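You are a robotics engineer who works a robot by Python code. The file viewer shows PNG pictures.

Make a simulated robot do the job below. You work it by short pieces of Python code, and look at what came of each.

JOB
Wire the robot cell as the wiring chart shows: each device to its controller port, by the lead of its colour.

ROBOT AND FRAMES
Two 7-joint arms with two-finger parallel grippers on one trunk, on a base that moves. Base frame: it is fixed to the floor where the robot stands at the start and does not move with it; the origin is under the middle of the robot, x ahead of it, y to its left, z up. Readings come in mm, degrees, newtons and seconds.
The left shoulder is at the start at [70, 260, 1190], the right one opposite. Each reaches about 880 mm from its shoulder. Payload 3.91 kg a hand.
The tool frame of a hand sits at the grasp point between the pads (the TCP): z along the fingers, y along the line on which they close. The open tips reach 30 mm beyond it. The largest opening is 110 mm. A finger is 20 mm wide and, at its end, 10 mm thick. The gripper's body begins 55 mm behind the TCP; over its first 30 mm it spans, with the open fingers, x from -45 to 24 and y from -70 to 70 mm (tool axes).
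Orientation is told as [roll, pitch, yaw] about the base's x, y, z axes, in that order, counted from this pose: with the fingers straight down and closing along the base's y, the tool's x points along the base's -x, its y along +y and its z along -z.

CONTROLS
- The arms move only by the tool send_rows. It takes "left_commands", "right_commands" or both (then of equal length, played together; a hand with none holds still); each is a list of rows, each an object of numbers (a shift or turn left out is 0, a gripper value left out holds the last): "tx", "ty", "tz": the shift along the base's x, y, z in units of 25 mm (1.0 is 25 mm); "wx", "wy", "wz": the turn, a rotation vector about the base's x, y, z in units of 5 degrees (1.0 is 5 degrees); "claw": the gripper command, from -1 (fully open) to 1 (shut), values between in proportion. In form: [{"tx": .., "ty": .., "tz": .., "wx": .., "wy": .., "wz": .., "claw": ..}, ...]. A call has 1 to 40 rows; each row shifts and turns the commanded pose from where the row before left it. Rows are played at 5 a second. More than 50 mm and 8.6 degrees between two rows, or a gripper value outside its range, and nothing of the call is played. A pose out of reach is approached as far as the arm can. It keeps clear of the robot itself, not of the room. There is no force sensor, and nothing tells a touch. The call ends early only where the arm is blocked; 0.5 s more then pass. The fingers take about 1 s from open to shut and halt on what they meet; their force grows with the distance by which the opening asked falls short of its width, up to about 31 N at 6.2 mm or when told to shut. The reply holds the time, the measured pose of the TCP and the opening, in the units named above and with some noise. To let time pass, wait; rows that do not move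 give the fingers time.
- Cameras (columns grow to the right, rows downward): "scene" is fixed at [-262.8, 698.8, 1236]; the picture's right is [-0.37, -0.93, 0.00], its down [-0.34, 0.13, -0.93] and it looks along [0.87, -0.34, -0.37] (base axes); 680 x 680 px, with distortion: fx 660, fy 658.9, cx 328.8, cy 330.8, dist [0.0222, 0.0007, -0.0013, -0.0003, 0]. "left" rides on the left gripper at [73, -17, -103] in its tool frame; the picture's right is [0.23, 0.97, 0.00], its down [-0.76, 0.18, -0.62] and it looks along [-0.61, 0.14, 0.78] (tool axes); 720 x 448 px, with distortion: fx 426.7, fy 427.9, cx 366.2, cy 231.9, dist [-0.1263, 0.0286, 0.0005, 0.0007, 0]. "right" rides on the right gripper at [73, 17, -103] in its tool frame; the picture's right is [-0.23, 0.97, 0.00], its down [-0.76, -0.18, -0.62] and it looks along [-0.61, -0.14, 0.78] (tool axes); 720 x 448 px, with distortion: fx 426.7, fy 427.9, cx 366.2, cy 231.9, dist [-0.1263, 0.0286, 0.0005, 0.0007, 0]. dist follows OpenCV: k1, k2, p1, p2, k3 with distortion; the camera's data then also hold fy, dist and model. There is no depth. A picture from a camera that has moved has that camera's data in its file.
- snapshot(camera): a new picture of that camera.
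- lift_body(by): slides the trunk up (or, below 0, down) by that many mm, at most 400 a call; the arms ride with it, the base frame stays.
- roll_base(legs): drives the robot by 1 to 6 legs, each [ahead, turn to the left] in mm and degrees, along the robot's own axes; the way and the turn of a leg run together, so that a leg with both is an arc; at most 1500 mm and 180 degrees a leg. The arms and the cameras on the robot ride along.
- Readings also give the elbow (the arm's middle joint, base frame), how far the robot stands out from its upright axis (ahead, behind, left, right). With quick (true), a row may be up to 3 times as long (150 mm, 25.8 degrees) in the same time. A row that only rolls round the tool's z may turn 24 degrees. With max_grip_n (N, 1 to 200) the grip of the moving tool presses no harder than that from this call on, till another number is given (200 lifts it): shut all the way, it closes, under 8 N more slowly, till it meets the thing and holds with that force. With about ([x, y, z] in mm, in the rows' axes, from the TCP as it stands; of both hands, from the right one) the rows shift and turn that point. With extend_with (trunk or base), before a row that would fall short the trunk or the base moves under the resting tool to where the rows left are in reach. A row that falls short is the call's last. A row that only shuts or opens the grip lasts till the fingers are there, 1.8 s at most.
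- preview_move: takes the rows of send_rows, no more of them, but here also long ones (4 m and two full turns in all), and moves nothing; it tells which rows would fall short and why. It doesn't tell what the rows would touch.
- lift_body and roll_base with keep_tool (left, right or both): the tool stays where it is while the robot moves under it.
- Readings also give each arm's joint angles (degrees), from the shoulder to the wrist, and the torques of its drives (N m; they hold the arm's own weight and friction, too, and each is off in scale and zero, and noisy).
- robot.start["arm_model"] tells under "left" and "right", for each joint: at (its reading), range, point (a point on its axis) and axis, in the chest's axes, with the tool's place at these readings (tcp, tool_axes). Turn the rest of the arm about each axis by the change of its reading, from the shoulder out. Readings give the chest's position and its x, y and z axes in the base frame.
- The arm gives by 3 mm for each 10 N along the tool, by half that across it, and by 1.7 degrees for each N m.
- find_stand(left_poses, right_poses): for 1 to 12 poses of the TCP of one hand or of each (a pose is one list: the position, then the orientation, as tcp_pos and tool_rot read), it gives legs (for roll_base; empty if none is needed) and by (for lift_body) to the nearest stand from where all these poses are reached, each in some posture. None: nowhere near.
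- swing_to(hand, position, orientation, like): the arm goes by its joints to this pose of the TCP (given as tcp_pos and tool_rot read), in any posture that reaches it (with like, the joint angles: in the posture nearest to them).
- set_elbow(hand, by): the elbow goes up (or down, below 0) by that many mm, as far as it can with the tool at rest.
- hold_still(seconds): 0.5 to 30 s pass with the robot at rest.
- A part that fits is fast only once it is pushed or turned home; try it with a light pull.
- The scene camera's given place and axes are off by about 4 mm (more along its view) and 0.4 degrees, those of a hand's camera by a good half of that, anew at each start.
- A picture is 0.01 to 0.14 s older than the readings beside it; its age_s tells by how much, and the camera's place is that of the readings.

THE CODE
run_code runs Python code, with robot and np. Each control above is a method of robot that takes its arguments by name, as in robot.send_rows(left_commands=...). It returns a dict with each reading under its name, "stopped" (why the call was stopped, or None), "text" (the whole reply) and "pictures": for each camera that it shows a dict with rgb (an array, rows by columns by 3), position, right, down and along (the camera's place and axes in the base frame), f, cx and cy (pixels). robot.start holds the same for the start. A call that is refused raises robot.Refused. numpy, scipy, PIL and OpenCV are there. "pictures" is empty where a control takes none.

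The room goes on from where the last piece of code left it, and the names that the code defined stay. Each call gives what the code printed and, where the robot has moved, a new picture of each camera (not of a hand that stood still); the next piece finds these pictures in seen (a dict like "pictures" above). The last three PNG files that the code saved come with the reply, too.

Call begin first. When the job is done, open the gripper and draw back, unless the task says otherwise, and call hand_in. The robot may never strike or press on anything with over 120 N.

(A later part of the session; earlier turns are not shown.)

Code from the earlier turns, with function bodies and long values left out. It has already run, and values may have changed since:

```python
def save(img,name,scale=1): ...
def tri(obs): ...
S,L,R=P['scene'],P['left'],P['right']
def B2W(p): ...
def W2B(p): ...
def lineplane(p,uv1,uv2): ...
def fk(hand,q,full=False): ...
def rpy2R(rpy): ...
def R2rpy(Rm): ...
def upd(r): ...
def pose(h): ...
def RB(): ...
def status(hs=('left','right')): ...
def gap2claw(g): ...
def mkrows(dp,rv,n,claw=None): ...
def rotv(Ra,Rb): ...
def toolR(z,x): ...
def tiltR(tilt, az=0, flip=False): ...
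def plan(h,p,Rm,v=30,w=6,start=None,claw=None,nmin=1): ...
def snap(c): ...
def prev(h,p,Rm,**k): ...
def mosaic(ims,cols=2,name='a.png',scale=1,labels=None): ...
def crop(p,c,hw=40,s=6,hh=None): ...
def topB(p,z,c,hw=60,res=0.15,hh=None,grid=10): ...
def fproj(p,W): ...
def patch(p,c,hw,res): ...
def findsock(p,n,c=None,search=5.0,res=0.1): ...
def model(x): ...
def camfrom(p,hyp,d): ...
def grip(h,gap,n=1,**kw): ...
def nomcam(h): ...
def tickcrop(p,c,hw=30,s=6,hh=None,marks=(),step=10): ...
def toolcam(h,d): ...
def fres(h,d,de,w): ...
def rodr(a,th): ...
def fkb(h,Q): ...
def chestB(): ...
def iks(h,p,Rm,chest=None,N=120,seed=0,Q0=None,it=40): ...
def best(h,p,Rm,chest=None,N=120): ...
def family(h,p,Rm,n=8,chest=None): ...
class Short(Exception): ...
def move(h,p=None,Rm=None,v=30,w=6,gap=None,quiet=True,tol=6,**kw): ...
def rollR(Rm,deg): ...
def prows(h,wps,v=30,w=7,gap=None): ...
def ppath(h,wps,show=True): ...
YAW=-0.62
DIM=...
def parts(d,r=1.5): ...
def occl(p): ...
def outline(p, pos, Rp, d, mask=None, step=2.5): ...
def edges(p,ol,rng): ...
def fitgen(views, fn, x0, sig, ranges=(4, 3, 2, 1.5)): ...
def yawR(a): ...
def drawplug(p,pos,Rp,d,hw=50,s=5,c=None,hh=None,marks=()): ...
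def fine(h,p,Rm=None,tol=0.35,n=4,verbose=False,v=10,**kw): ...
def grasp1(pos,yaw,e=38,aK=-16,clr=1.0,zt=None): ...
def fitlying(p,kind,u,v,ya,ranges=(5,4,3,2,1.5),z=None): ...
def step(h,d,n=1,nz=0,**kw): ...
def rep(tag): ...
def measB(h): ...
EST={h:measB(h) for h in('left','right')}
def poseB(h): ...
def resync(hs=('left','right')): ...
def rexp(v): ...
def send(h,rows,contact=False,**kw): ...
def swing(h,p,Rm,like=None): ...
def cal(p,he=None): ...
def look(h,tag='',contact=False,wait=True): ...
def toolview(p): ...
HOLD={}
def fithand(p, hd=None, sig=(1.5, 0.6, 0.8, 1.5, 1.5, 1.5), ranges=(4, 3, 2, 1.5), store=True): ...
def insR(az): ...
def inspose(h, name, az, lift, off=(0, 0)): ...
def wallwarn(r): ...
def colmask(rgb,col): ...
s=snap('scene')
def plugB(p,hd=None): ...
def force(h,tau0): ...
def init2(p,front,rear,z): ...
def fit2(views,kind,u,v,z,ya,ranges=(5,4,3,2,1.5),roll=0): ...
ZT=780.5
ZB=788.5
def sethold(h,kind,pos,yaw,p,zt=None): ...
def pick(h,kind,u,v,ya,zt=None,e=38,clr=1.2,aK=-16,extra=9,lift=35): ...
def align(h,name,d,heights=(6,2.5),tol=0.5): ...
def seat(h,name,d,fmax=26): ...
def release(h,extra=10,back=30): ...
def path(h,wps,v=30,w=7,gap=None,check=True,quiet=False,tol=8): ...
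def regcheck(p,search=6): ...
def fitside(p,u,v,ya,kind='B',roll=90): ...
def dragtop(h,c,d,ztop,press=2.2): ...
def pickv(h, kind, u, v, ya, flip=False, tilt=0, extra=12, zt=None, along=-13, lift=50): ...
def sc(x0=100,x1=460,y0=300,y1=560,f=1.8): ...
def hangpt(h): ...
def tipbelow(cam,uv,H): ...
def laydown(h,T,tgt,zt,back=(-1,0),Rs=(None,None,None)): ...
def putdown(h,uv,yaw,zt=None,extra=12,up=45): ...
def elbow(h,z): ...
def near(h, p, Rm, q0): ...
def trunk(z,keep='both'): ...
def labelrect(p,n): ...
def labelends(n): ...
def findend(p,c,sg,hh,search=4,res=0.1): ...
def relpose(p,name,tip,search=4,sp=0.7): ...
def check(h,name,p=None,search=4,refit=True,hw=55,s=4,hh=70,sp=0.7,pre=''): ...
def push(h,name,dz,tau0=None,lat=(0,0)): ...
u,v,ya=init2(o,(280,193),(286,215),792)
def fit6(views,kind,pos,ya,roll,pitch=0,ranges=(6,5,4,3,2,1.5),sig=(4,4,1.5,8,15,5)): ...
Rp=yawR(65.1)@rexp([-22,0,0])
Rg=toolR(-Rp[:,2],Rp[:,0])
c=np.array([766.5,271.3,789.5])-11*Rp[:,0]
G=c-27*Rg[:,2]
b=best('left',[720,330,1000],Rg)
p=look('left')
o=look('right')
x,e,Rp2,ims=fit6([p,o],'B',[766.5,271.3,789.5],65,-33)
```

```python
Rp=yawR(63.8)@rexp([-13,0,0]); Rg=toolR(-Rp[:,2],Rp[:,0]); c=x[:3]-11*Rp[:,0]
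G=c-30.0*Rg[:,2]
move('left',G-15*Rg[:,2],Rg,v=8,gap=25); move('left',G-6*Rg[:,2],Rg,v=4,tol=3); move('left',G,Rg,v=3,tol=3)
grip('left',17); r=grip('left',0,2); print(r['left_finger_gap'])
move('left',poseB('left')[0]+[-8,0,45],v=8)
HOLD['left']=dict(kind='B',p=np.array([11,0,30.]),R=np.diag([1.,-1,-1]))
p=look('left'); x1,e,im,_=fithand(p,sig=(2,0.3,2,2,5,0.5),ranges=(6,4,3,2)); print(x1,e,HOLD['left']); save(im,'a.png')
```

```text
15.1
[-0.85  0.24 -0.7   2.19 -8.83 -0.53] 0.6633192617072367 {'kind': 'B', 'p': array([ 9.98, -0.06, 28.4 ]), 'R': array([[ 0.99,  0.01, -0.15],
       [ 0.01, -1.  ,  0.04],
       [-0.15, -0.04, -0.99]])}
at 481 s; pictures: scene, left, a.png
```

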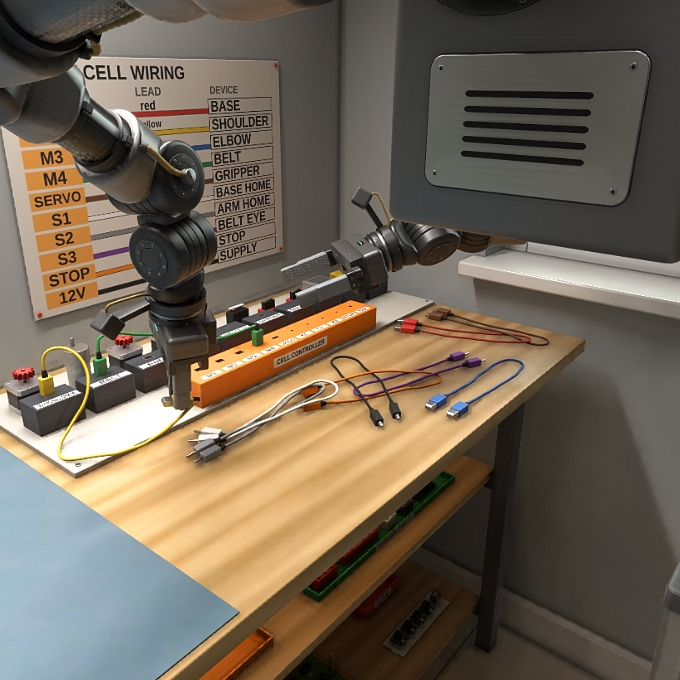

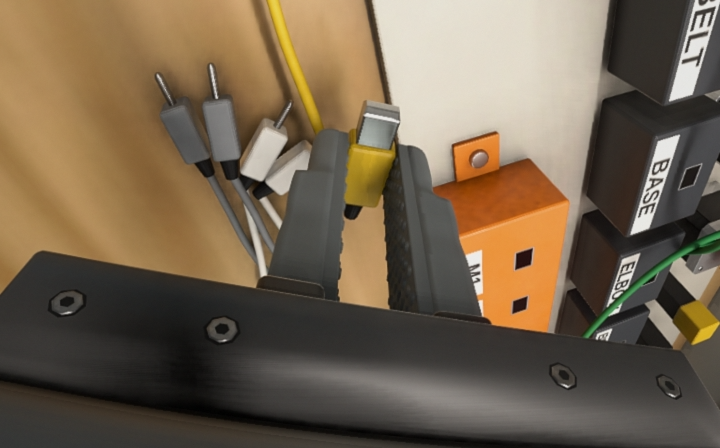

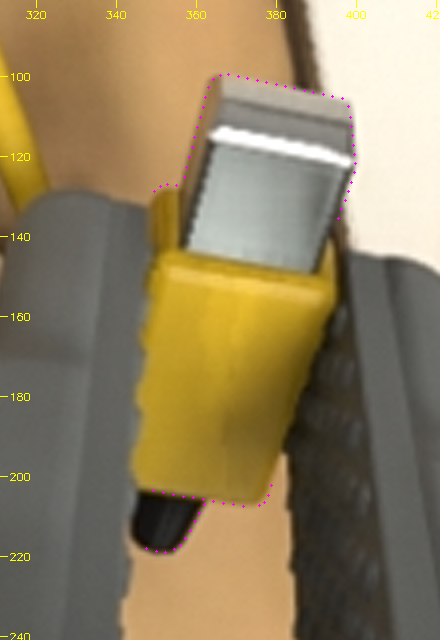

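```python
path('left',[([770,280,880],tiltR(0,10))],v=12)
putdown('left',(822,275),0,ZB,up=55)
G,RG=grasp1([822,275],0,zt=ZB)
ppath('left',[(G+[0,0,70],RG),(G,RG)])
path('left',[(G+[0,0,70],RG)])
p=look('left'); x,e,im=fitlying(p,'B',822,275,0,z=ZB+6); print(x,e); save(im,'a.png')
```

```text
left at [770. 280. 880.] gap 15.1 q [86, 2, -126, 75, -54, 6, -3] elb [ 678.  448. 1281.] right ext -374 
12 every row is in reach
left at [788. 275. 886.] gap 28.0 q [77, 3, -126, 93, -54, -67, 0] elb [ 666.  459. 1219.] right ext -374 
[819.37 273.98   6.97] 0.6174214766481398
at 492 s; pictures: scene, left, a.png
```

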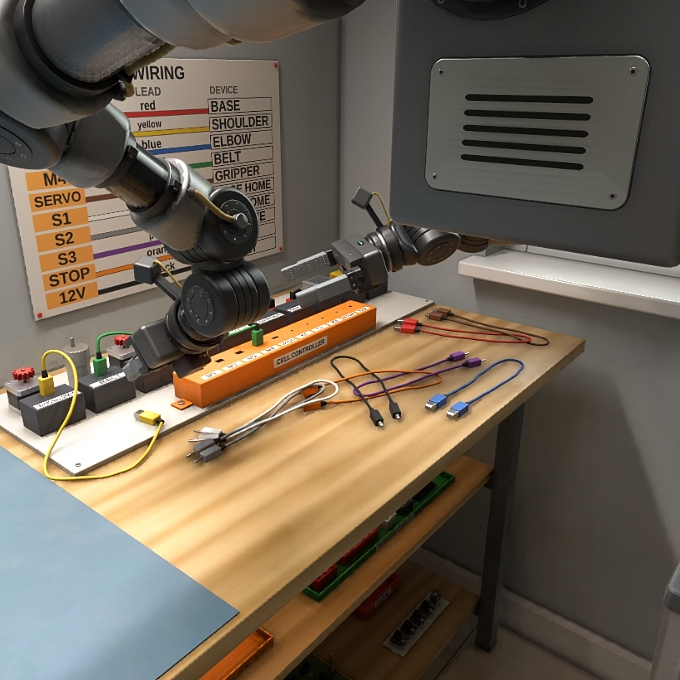

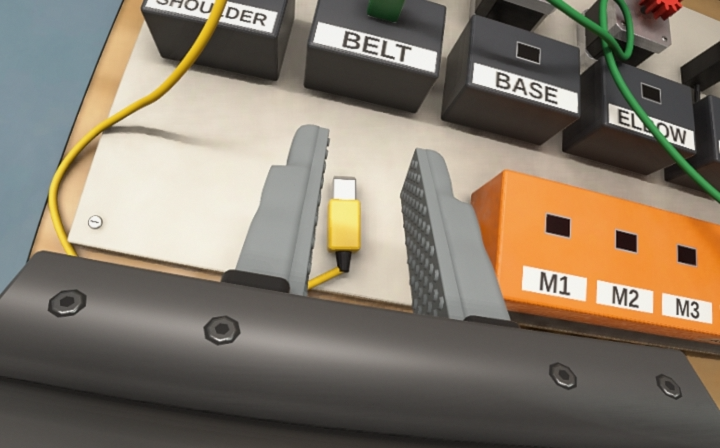

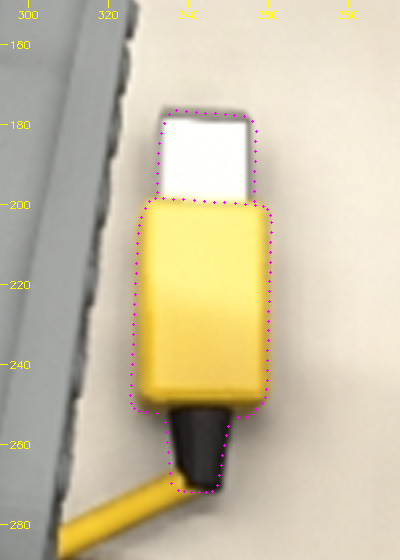

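```python
path('left',[([740,330,1020],tiltR(45,0)),([700,600,1130],tiltR(40,0))])
G,RG=grasp1(x[:2],x[2],zt=ZB); family('right',G,RG,6)
ppath('right',[([740,200,930],tiltR(55,25)),(G+[0,0,70],RG),(G,RG)])
```

```text
left at [ 700.  600. 1130.] gap 28.0 q [120, 71, -122, 139, -63, -32, -28] elb [ 441.  817. 1381.] right ext -374 
   [  17.  -14.  -52.   65.   40.  -38. -172.] 0 elb [417.  58. 981.]
   [  21.   -9.  -62.   65.   40.  -44. -160.] 11 elb [442.  34. 984.]
   [  25.   -7.  -70.   65.   39.  -48. -151.] 16 elb [462.  18. 990.]
   [  46.   -1. -103.   69.   15.  -64.  -96.] 22 elb [ 563.  -22. 1057.]
   [  68.  -16. -136.   66.  -34.  -56.  -16.] 7 elb [ 621.   67. 1170.]
   [  72.  -23. -147.   65.  -39.  -49.    1.] 0 elb [ 614.  104. 1191.]
13 every row is in reach
at 495 s; pictures: scene, left
```

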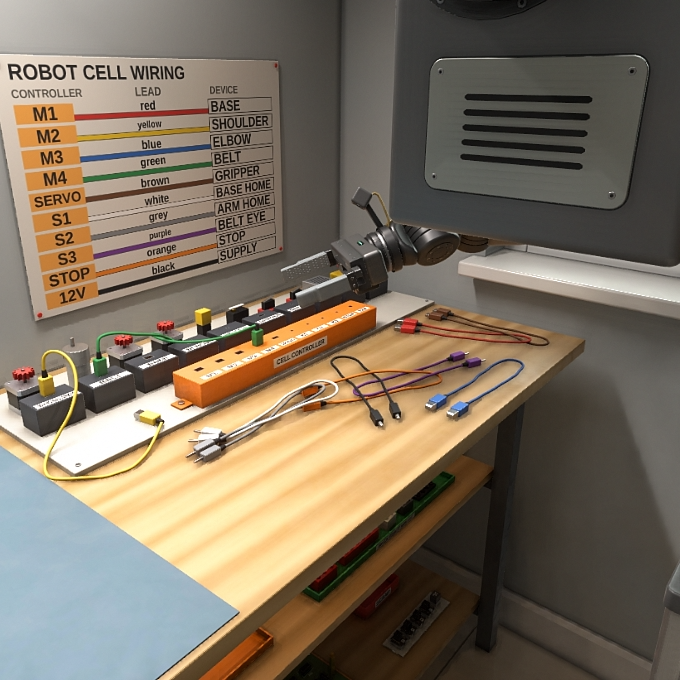

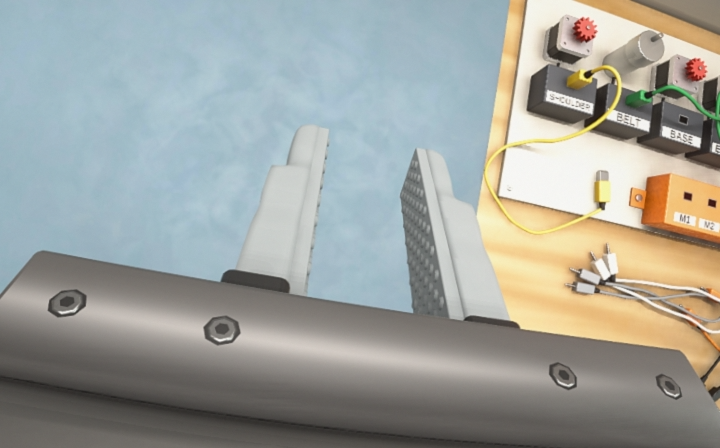

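```python
path('right',[([740,200,930],tiltR(55,25)),(G+[0,0,70],RG)])
ims=pick('right','B',*x,ZB)
p0,Rn=poseB('right'); pi,Ri=inspose('right','M2',YAW,45)
path('right',[([760,250,915],None),([735,200,935],rollR(Rn,90)),([740,150,935],Ri),(pi,Ri)],v=20)
move('right',inspose('right','M2',YAW,12)[0],Ri,v=10)
d,ok,im,p=check('right','M2'); mosaic(ims+[im],3,'a.png')
```

```text
right at [786. 270. 886.] gap 110.2 q [32, -3, -79, 78, 45, -64, -151] elb [ 501.   -8. 1011.] right ext -115 
  lying [819.37 274.13   9.41] 0.54 tool-G [-0.33 -0.23 22.31]
  lying [819.77 274.3   10.03] 0.5 tool-G [-0.71 -0.84  8.45]
  lying [820.52 273.59  10.16] 0.49 tool-G [ 0.11 -0.97  1.33]
  held gap 14.7 shift [ 0.2   0.01  0.02  0.   -0.01  0.03] 0.38 [ 3.14 -0.02 41.15]
right at [795. 136. 921.] gap 14.7 q [28, 8, -58, 96, 41, -83, 18] elb [486. -79. 999.] right ext -145 
M2 id152 TIP [-0.15  1.16 11.61] corr [-0.   0.3  0.1] socks 4* labs 8 rms 0.4 slip [0.3 0. ]
at 517 s; pictures: scene, right, a.png
```

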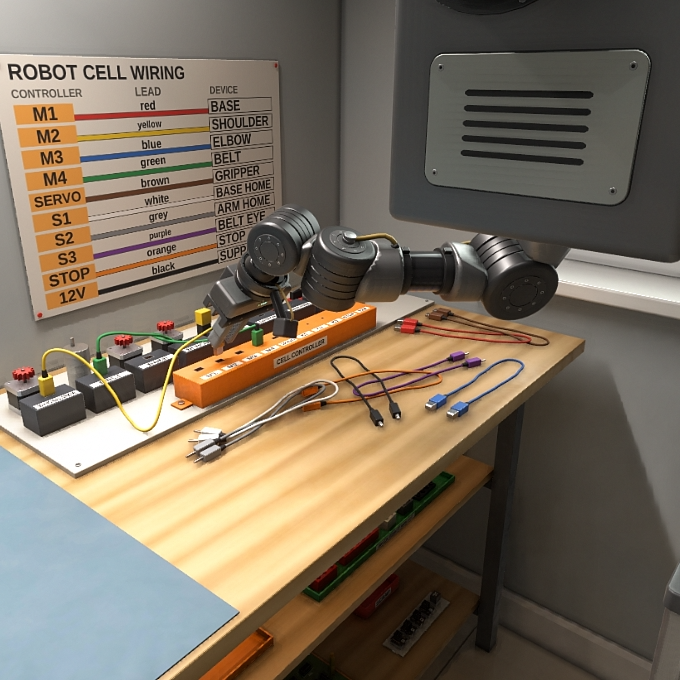

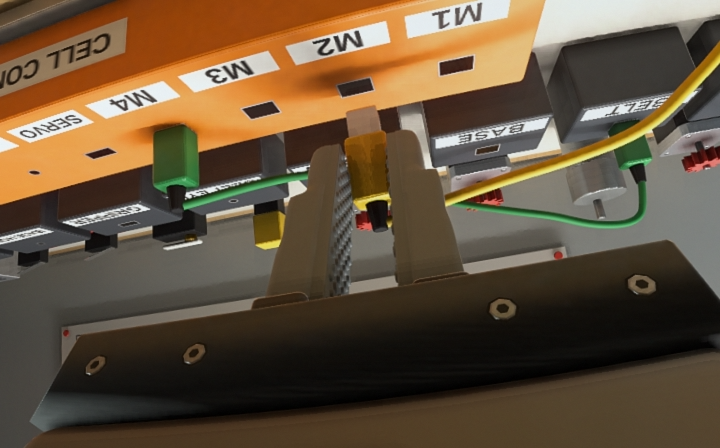

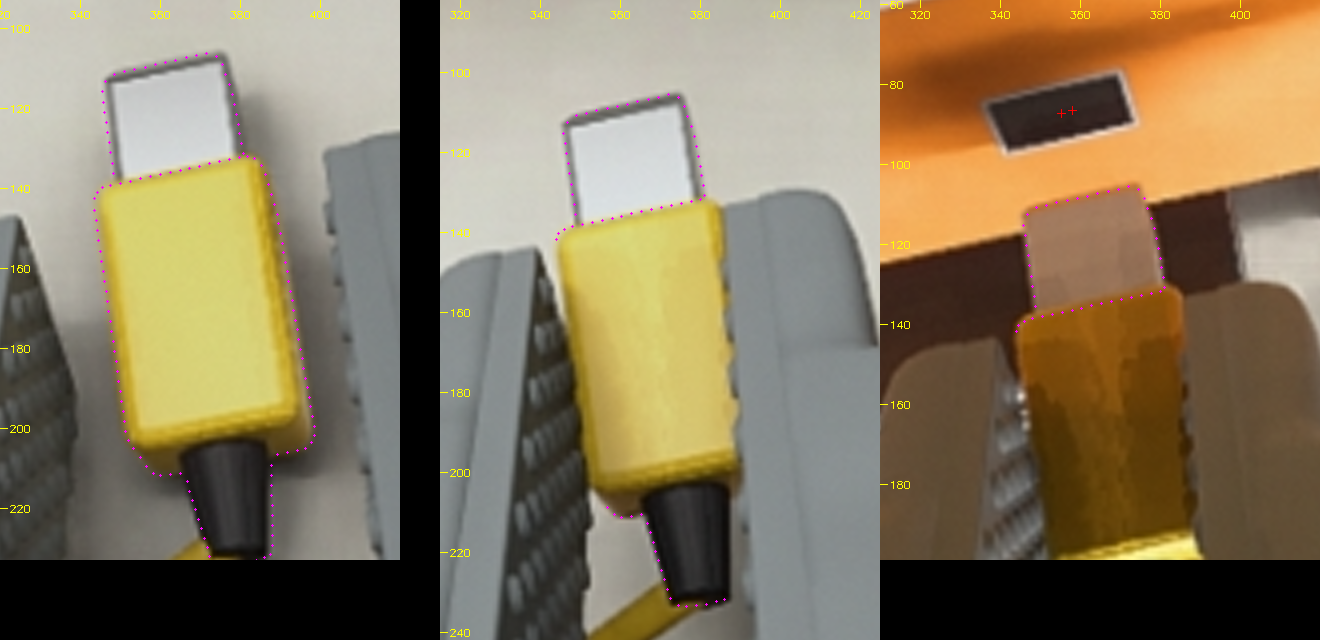

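```python
def plugin(h,name,d,away=(-45,0,25),extra=8):
    d,im=align(h,name,d); ims=[im]+seat(h,name,d)
    a=release(h,extra); move(h,poseB(h)[0]+np.array(away,float),v=10)
    mosaic(ims[:2]+[ims[-1]],3,'a.png'); return a
a=plugin('right','M2',d)
```

```text
M2 id153 TIP [ 0.05 -0.05  5.89] corr [-0.6 -0.3  0.2] socks 4* labs 8 rms 0.5 slip [0.4 0. ]
M2 id154 TIP [0.13 0.06 2.73] corr [0.2 0.4 0.1] socks 3 labs 9 rms 0.5 slip [0.4 0. ]
  lag [-0.2  2.3  1.1] F [-1. -1.  5.] M2 id155 TIP [-0.02  0.09 -1.96] corr [-0.  -0.8  0.1] socks 3 labs 9 rms 0.5 slip [ 0.3 -0.1]
  lag [-0.6  1.6  2.6] F [-1. -1.  4.] M2 id156 TIP [-0.02  0.29 -4.41] corr [ 0.3  0.1 -0.9] socks 3 labs 9 rms 0.5 slip [ 0.4 -0. ]
  lag [-0.6  1.4  3.8] F [-1. -2.  8.] M2 id157 TIP [ 0.01  0.28 -5.69] corr [ 0.2  0.3 -0.4] socks 3 labs 9 rms 0.5 slip [ 0.1 -0.1]
  lag [-0.3  1.6  5.4] F [-2. -1. 11.] M2 id158 TIP [ 0.09  0.29 -6.81] corr [-0.1 -0.1 -0.2] socks 3 labs 9 rms 0.4 slip [ 0.3 -0.1]
  lag [-0.1  2.5  4.1] F [-2. -2. 10.] M2 id159 TIP [  0.15   0.26 -10.18] corr [-0.1 -1.   0.8] socks 3 labs 9 rms 0.4 slip [ 0.8 -0. ]
  lag [-0.8  2.3  6.1] F [-4. -3. 16.] M2 id160 TIP [  0.22   0.24 -11.6 ] corr [ 0.4 -0.8  0.2] socks 3 labs 9 rms 0.4 slip [ 0.3 -0.1]
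  lag [-0.6  1.6  9. ] F [-2. -3. 20.] M2 id161 TIP [  0.19   0.26 -11.64] corr [-0.1 -0.1  0.2] socks 3 labs 9 rms 0.5 slip [ 0.2 -0.2]
  lag [-1.3  2.1 10.2] F [-1. -3. 21.] M2 id162 TIP [  0.11   0.29 -11.61] corr [ 0.5 -0.5 -0. ] socks 3 labs 9 rms 0.5 slip [ 0.1 -0.2]
  lag [ 0.9  2.3 -2. ] F [-0.  2. -2.] M2 id163 TIP [  0.13   0.23 -11.63] corr [-0.5 -0.9 -0. ] socks 3 labs 9 rms 0.5 slip [ 0.5 -0.1]
SEATED M2 home -11.61 on pull -11.63
at 536 s; pictures: scene, right, a.png
```

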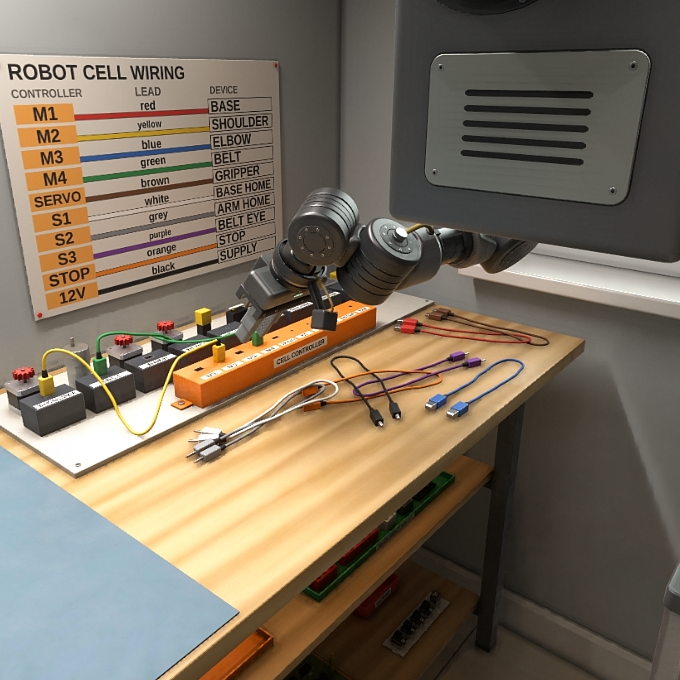

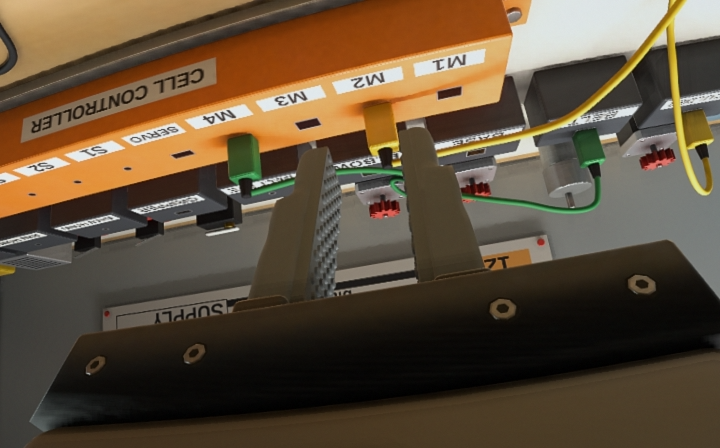

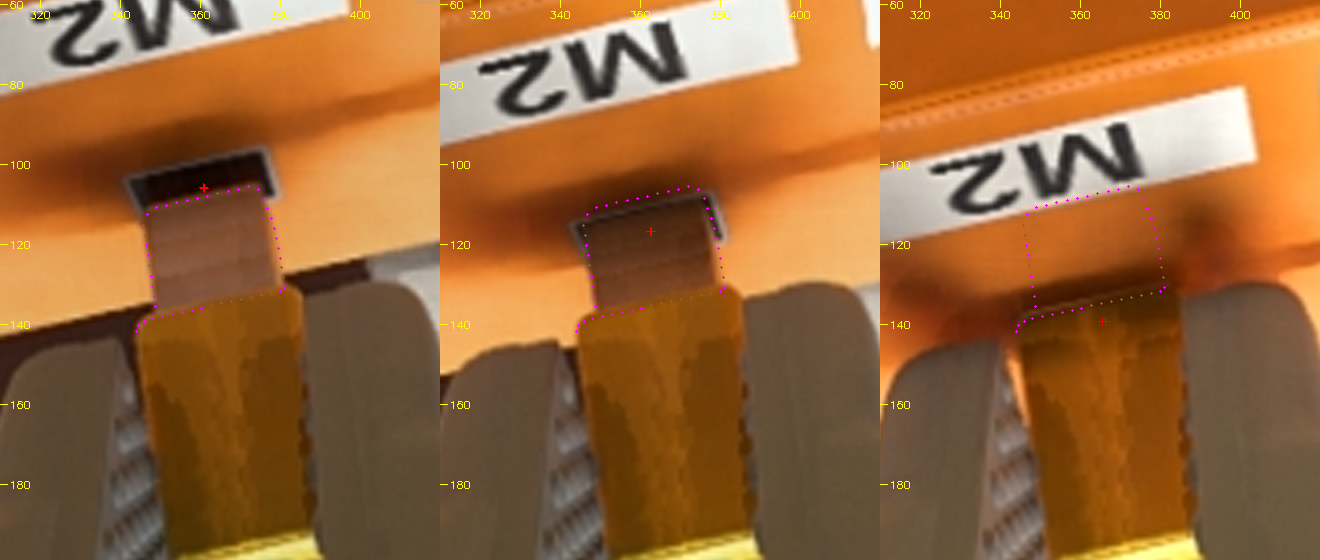

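```python
def unroll(h,p,Rt,mid=None):
    # from camera-under to camera-on-top
    p0,Rn=poseB(h); sg=1 if h=='left' else -1
    path(h,[(p0+[-15,0,45] if mid is None else mid,tiltR(45,0,True)),(None,rollR(tiltR(45,0,True),sg*90)),(p,Rt)],gap=100)
unroll('right',[700,170,900],tiltR(40,0))
a=look('right'); save(topB(a,790,(700,160),160,0.25,70),'a.png')
```

```text
right at [700. 170. 900.] gap 99.6 q [36, 17, -78, 108, -5, -91, -98] elb [ 517. -134. 1026.] right ext -193
at 542 s; pictures: scene, right, a.png
```

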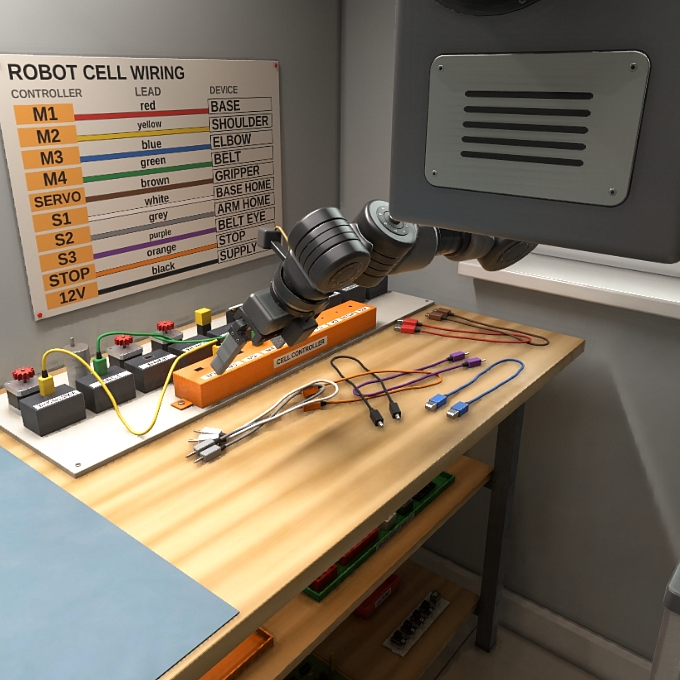

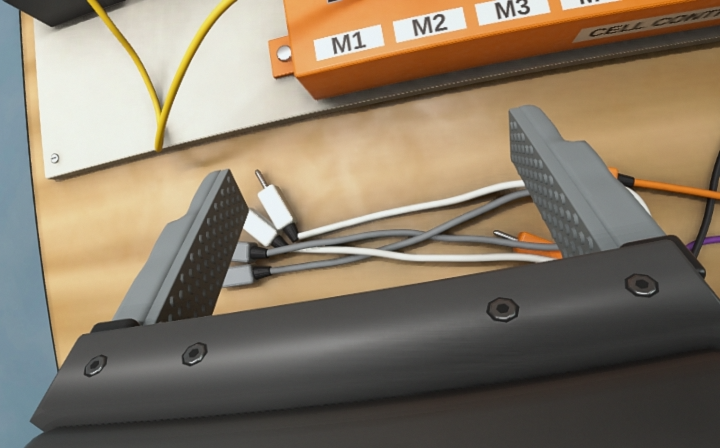

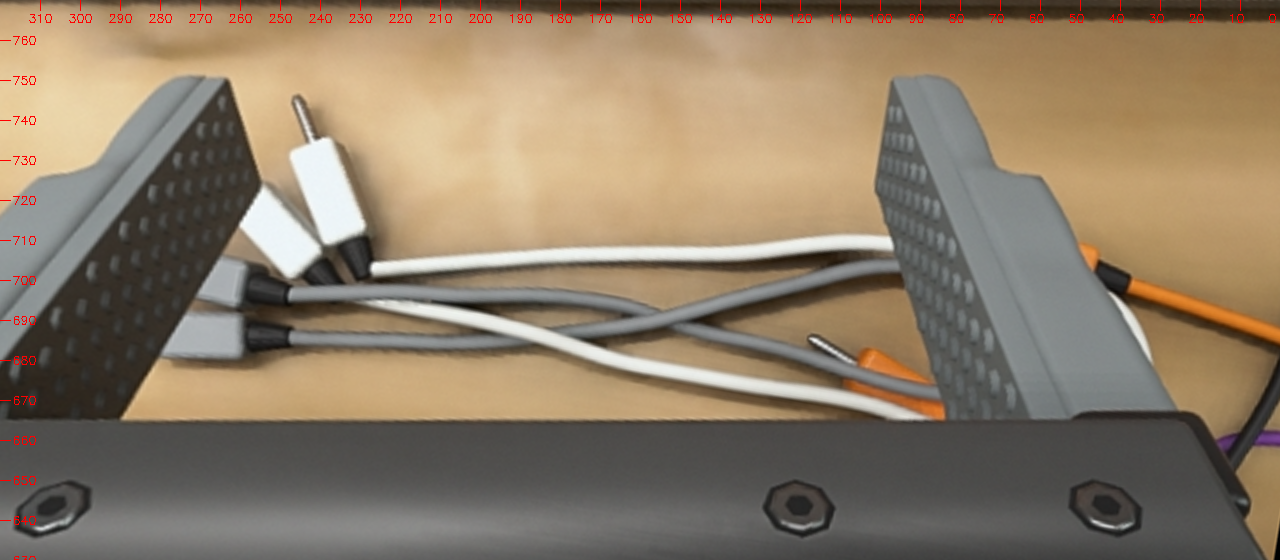

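```python
DIM['J'].update(L=25.6,W=12,H=12,tl=14,r0=4.2)
x,e,im0=fitlying(a,'J',733.5,242,20); print(x,e)
def dragcorner(h,c,d,ztop,az,tilt=45,press=2.0):
    Rm=tiltR(tilt,az); G=np.array([c[0],c[1],ztop])-Rm@np.array([-10,0,30.])
    path(h,[(G+[0,0,30],Rm)],gap=0,quiet=True); move(h,G+[0,0,5],Rm,v=8); grip(h,0,2)
    send(h,mkrows(B2W([0,0,-5-press]),[0,0,0],4),contact=True); l1=measB(h)[0]-EST[h][0]
    send(h,mkrows(B2W(d),[0,0,0],int(np.linalg.norm(d)/3)+1),contact=True); print('lag',l1,measB(h)[0]-EST[h][0])
    send(h,mkrows(B2W([0,0,40]),[0,0,0],4)); grip(h,50,2); return look(h)
da=yawR(x[2])[:,0]; na=yawR(x[2]-90)[:,0]; c=np.r_[x[:2],0]-14*da+6*na
p=dragcorner('right',c,20*na+6*da,ZT+12,x[2])
mosaic([im0,topB(p,790,(715,225),60,0.2,56)],2,'a.png')
```

```text
[733.88 242.58  21.98] 0.587822235676942
lag [0.96 0.03 1.47] [ 0.63 -0.98 -0.43]
at 552 s; pictures: scene, right, a.png
```

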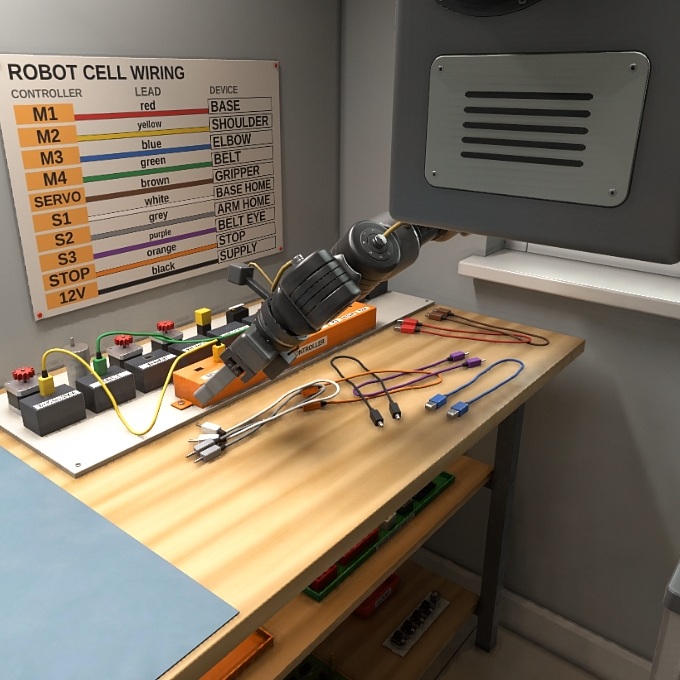

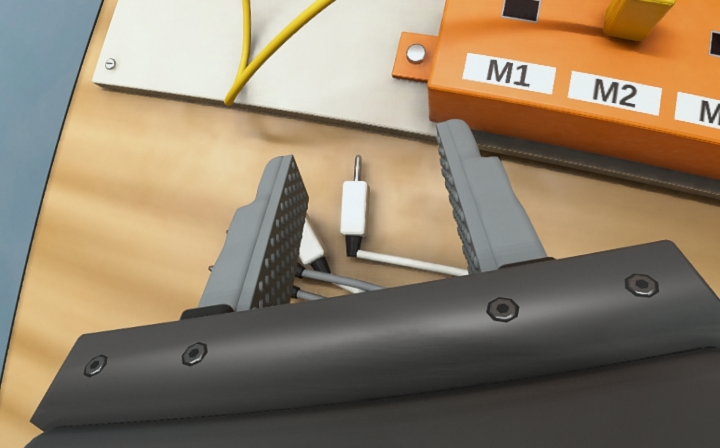

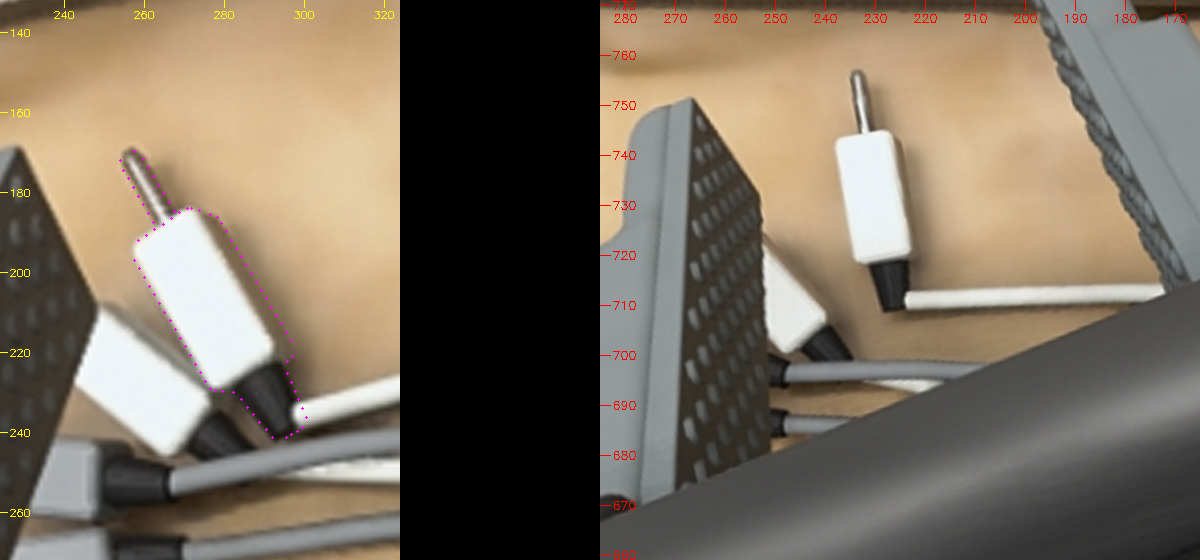

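```python
x,e,im0=fitlying(p,'J',743.5,232,8); print(x,e)
ims=pick('right','J',*x,e=42,extra=7); mosaic([im0]+ims,3,'a.png')
```

```text
[744.12 232.55   9.95] 0.9296952198182792
  lying [744.47 231.71   9.7 ] 0.41 tool-G [ 0.59 -0.71 22.22]
  lying [744.54 232.     9.45] 0.36 tool-G [-0.33 -0.12  8.15]
  lying [744.2  232.77   9.49] 0.38 tool-G [0.74 0.58 0.44]
  held gap 10.8 shift [ 0.78 -0.18 -0.01 -0.01 -0.    0.01] 0.71 [ 3.81  0.18 38.79]
at 560 s; pictures: scene, right, a.png
```

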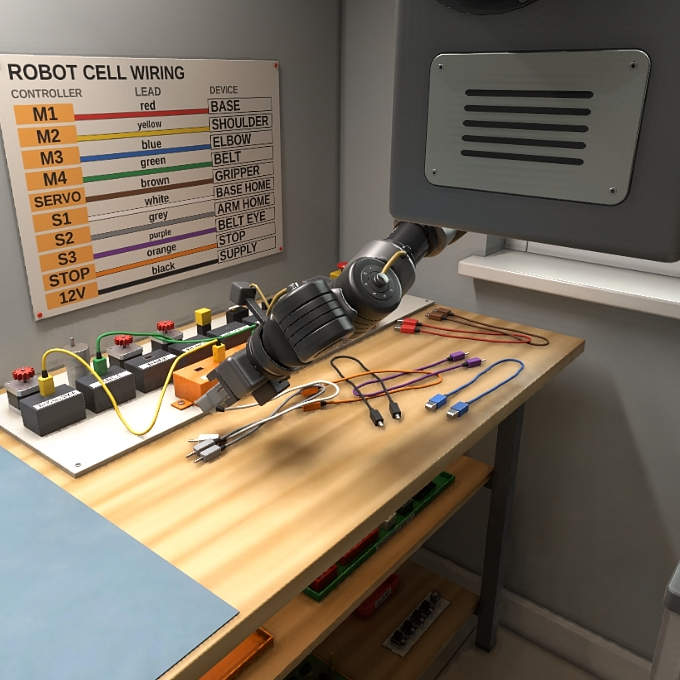

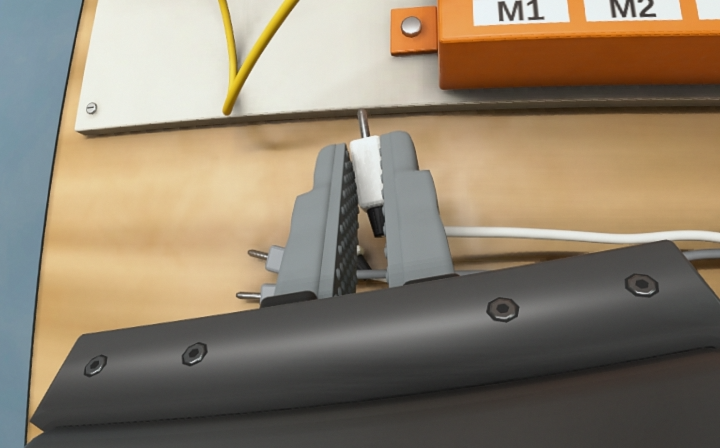

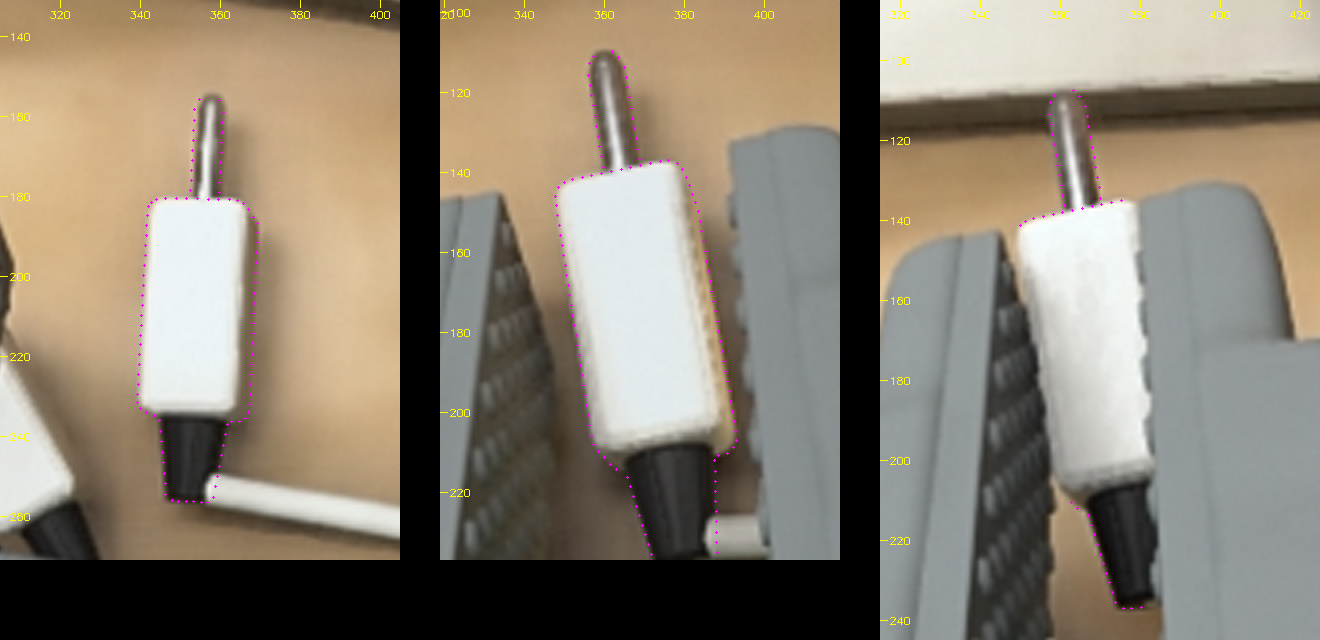

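```python
ims=[]
for q,t in (([700,170,960],50),([700,170,1080],55),([720,190,1180],62),([730,200,1270],70)):
    path('right',[(q,tiltR(t,15))],v=12); ims.append(sc(100,460,240,560,1.5))
mosaic(ims,2,'a.png')
```

```text
right at [700. 170. 960.] gap 10.8 q [54, 23, -101, 119, 12, -84, -102] elb [ 581. -178. 1111.] right ext -237 
right at [ 700.  170. 1080.] gap 10.8 q [55, 22, -87, 132, 18, -98, -120] elb [ 587. -166. 1112.] right ext -229 
right at [ 720.  190. 1180.] gap 10.8 q [60, 16, -78, 134, 20, -105, -127] elb [ 619. -129. 1146.] right ext -201 
right at [ 730.  200. 1270.] gap 10.8 q [68, 12, -72, 133, 21, -109, -131] elb [ 646. -104. 1188.] right ext -177
at 570 s; pictures: scene, right, a.png
```

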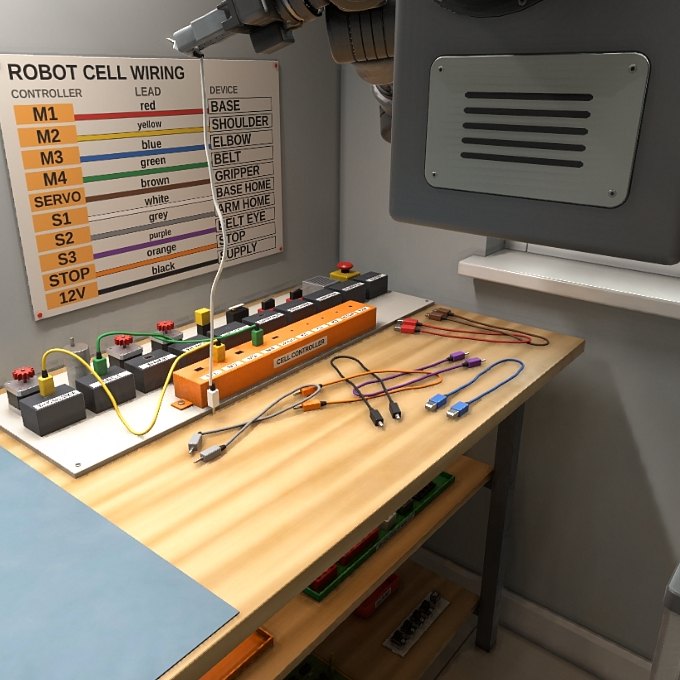

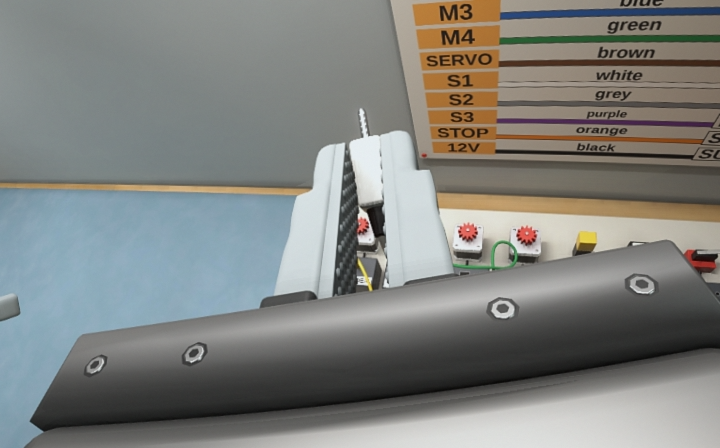

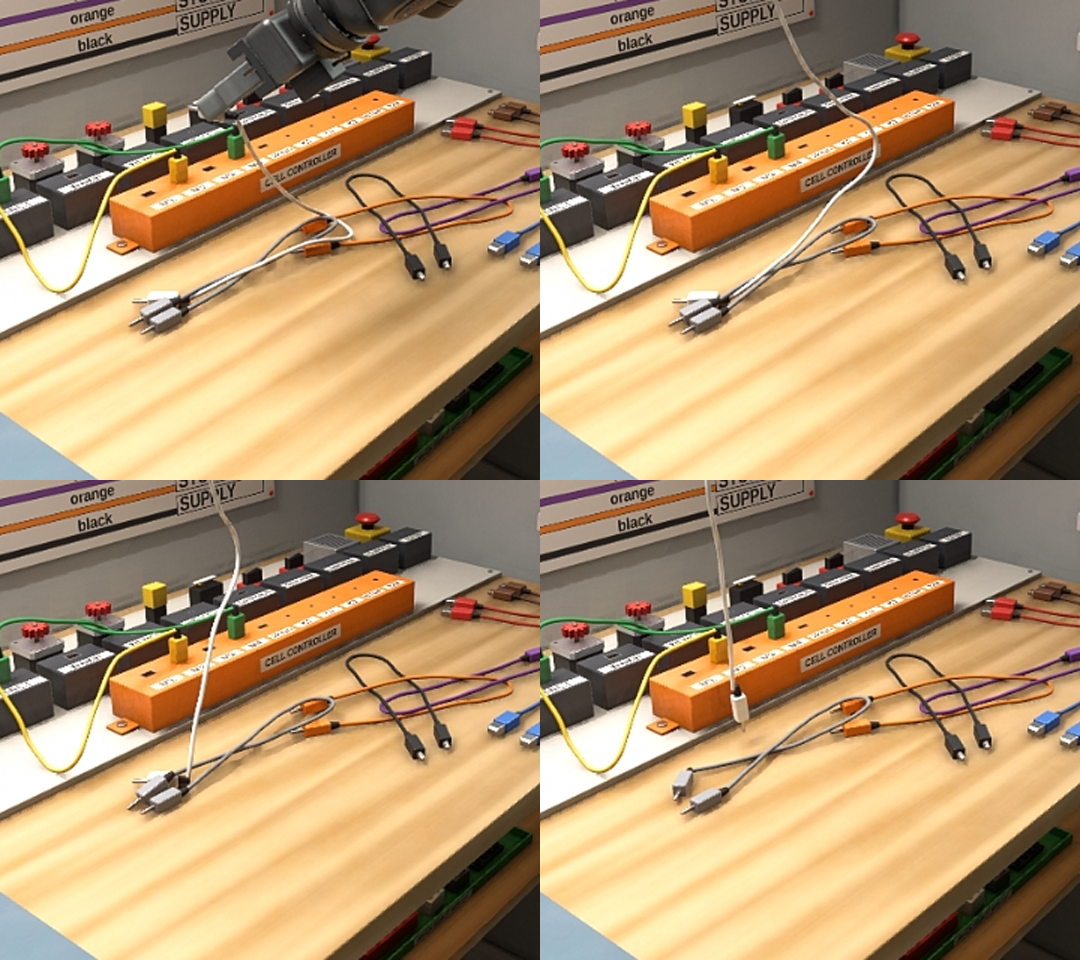

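```python
H=hangpt('right'); T=tipbelow(S,(214,414),H); print(H,T,H[2]-T[2]); LW=H[2]-T[2]
def carry(h,tgt,Ln,Rl,above=30,via=()):
    hd=HOLD[h]; off=Rl@(hd['p']-36*hd['R'][:,0])
    path(h,list(via)+[(np.array([tgt[0],tgt[1],ZT+Ln+above])-off,Rl)],v=10); upd(robot.hold_still(seconds=4))
    return hangpt(h)
H=carry('right',(745,-125),LW,tiltR(68,0),45,via=[([730,190,1320],tiltR(75,15))])
s=snap('scene'); c=fproj(s,B2W(H-[0,0,LW]))[0]; save(tickcrop(s,np.round(c),60,6,50,marks=[c]),'a.png')
```

```text
[ 734.02  200.99 1246.85] [743.68 212.55 797.39] 449.465872041661
13 right hand would fall short: row 7, 8, 9, 10, 11, 13 (row 7: joint 4, 6 at its end (1 is at the shoulder); short by 9.0 mm and 0.0 degrees; another posture of the arm reaches the last pose; with extend_with the robot looks for a place from which the rows are in reach)
Traceback (most recent call last):
  File "code92", line 7, in <module>
    H=carry('right',(745,-125),LW,tiltR(68,0),45,via=[([730,190,1320],tiltR(75,15))])
  File "code92", line 5, in carry
    path(h,list(via)+[(np.array([tgt[0],tgt[1],ZT+Ln+above])-off,Rl)],v=10); upd(robot.hold_still(seconds=4))
    ~~~~^^^^^^^^^^^^^^^^^^^^^^^^^^^^^^^^^^^^^^^^^^^^^^^^^^^^^^^^^^^^^^^^^^^
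  File "code54", line 4, in path
    ppath(h,wps); raise Short('preview')
                  ^^^^^^^^^^^^^^^^^^^^^^
Short: preview
at 572 s; pictures: scene
```

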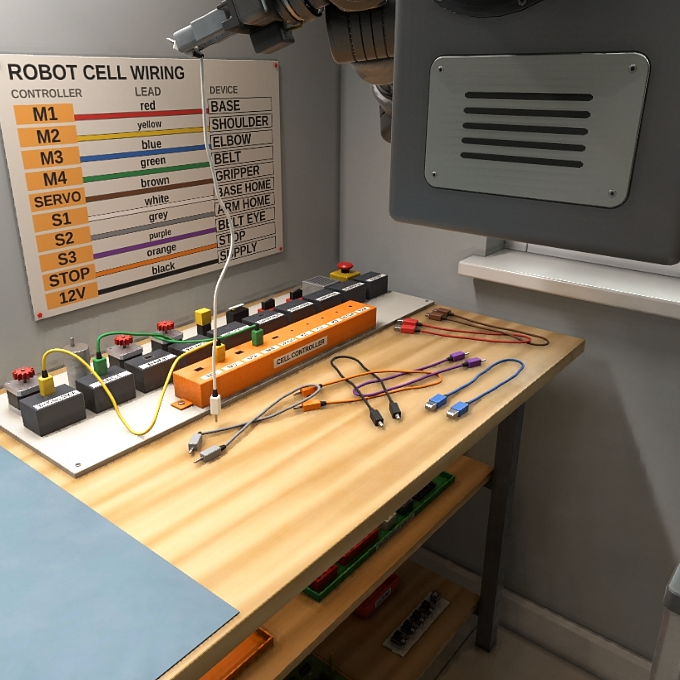

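```python
for t,az in((70,35),(70,50),(80,40)):
    Rl=tiltR(t,az); hd=HOLD['right']; off=Rl@(hd['p']-36*hd['R'][:,0]); q=np.array([745,-125,ZT+LW+45])-off
    print(t,az); ppath('right',[([730,190,1310],Rl),(q,Rl),(q+[0,0,-45],Rl),(q+[-75,0,-65],Rl),(q+[-150,0,-170],Rl)]); family('right',q,Rl,3); family('right',q+[-150,0,-170],Rl,3)
```

```text
70 35
24 right hand would fall short: row 3, 5, 6, 7, 8, 9, 10, 11, 12, 13, 14, 17, 18, 19, 20, 21, 22, 23, 24 (row 3: joint 7 at its end (1 is at the shoulder); short by 13.0 mm and 6.0 degrees; the last pose is in reach with the trunk moved by 50.0 mm; with extend_with the robot looks for a place from which the rows are in reach)
   [ 44.  53.   9. 130. -84.  -7. -78.] 0 elb [ 469. -358. 1184.]
   [-46.  98.  57. 130. -26.  -6. -76.] 13 elb [ 359. -423. 1368.]
   [153.  26. 147. 130.  63.  -7. -73.] 0 elb [ 466. -234. 1609.]
70 50
26 right hand would fall short: row 3, 4, 5, 7, 8, 9, 10, 11, 12, 13, 14, 15, 16, 19, 20, 21, 22, 23, 24, 25, 26 (row 3: joint 7 at its end (1 is at the shoulder); short by 8.0 mm and 7.0 degrees; another posture of the arm reaches the last pose; with extend_with the robot looks for a place from which the rows are in reach)
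   [ 45.  52.   9. 118. -84.   8. -94.] 0 elb [ 473. -355. 1183.]
   [ 130.   81. -121.  121.  -22.   15.  -86.] 23 elb [ 364. -423. 1366.]
   [149.  28. 147. 119.  69.  10. -72.] 0 elb [ 481. -247. 1591.]
   [  -7.   38.   47.  140.  -84.   13. -110.] 0 elb [ 279. -300. 1038.]
   [ -65.   74.   45.  138.  -16.    9. -115.] 0 elb [ 221. -420. 1269.]
   [ -46.  126.  -38.  139.   62.   11. -122.] 4 elb [ 457. -371. 1450.]
80 40
25 right hand would fall short: row 3, 4, 5, 6, 7, 8, 9, 10, 11, 12, 13, 14, 15, 18, 19, 20, 21, 22, 23, 24, 25 (row 3: joint 7 at its end (1 is at the shoulder); short by 4.0 mm and 3.0 degrees; another posture of the arm reaches the last pose; with extend_with the robot looks for a place from which the rows are in reach)
   [ 35.  43.  24. 127. -84.  -3. -91.] 0 elb [ 469. -321. 1121.]
   [-63.  94.  66. 128. -11.  -0. -87.] 2 elb [ 341. -428. 1337.]
   [145.  30. 145. 127.  79.  -3. -82.] 2 elb [ 496. -259. 1570.]
   [  -8.   23.   56.  143.  -84.   11. -114.] 0 elb [ 260. -225.  988.]
   [ -56.   63.   31.  140.   -8.    4. -122.] 3 elb [ 176. -395. 1214.]
   [ -54.  113.  -31.  142.   67.    8. -131.] 2 elb [ 415. -407. 1382.]
at 572 s; pictures: scene
```

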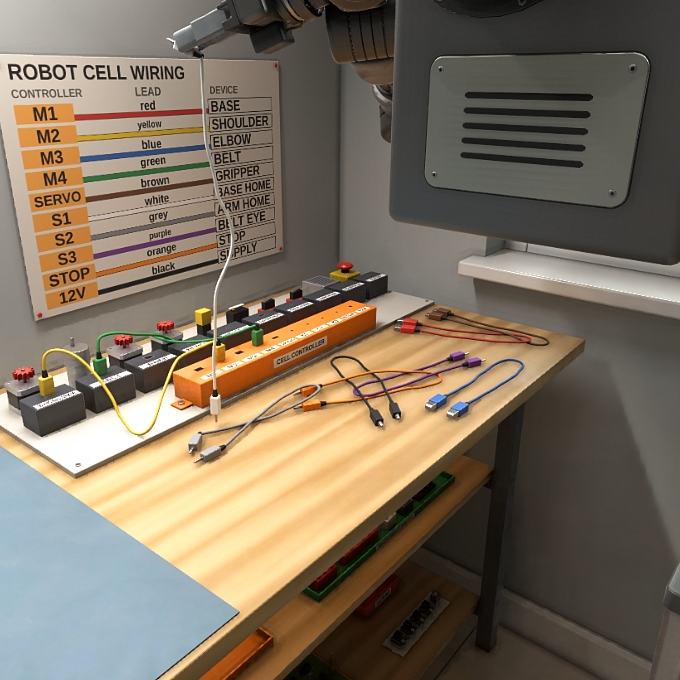

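```python
def roll(d,keep='both'):
    kw={'keep_tool':keep} if keep else {}
    r=upd(robot.roll_base(legs=[[float(d),0]],**kw))
    print('base',W2B(r['robot x, y, heading'][:2]+[0])[:2],r['robot x, y, heading'][2],[np.round(measB(h)[0]-EST[h][0],1) for h in('left','right')],r['text'].split('time:')[0][:200],r['text'].split('chest axes')[1].split('\n',1)[-1][:200] if r['text'].count('\n')>17 else ''); resync(); return r
path('right',[([725,130,1300],tiltR(74,5))],v=10)
roll(-200); status()
H=carry('right',(745,-125),LW,tiltR(70,0),45)
s=snap('scene'); c=fproj(s,B2W(H-[0,0,LW]))[0]; save(tickcrop(s,np.round(c),60,6,50,marks=[c]),'a.png')
```

```text
right at [ 725.  130. 1300.] gap 10.8 q [101, 20, -107, 140, 46, -116, -116] elb [ 653. -154. 1381.] right ext -229 
base [ 24.34 210.16] 28.9 [array([ 1.5, -1.4, -0.5]), array([ 1.8, -0.9, -0.2])]  
left B [ 701.4   598.39 1129.5 ] z [ 0.64  0.   -0.77] x [ 0.77 -0.    0.64] gap 28.0 q [109.2, 50.9, -118.9, 96.3, -46.3, -17.8, -47.5] elb [ 356.    740.73 1398.2 ]
right B [ 727.12  128.86 1299.7 ] z [ 0.96  0.09 -0.28] x [0.28 0.02 0.96] gap 10.8 q [56.8, 3.6, -43.0, 101.7, 34.2, -81.5, -173.6] elb [ 421.73  -54.31 1134.1 ]
t 579.3 base [ 24.34 210.16] 28.9 chest z 1324.3 out [733.0, 284.0, 618.0, 334.0]
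right at [ 742. -124. 1297.] gap 10.8 q [53, -4, 26, 102, -44, -84, -163] elb [ 413.  -39. 1121.] right ext -188
at 590 s; pictures: scene, right, a.png
```

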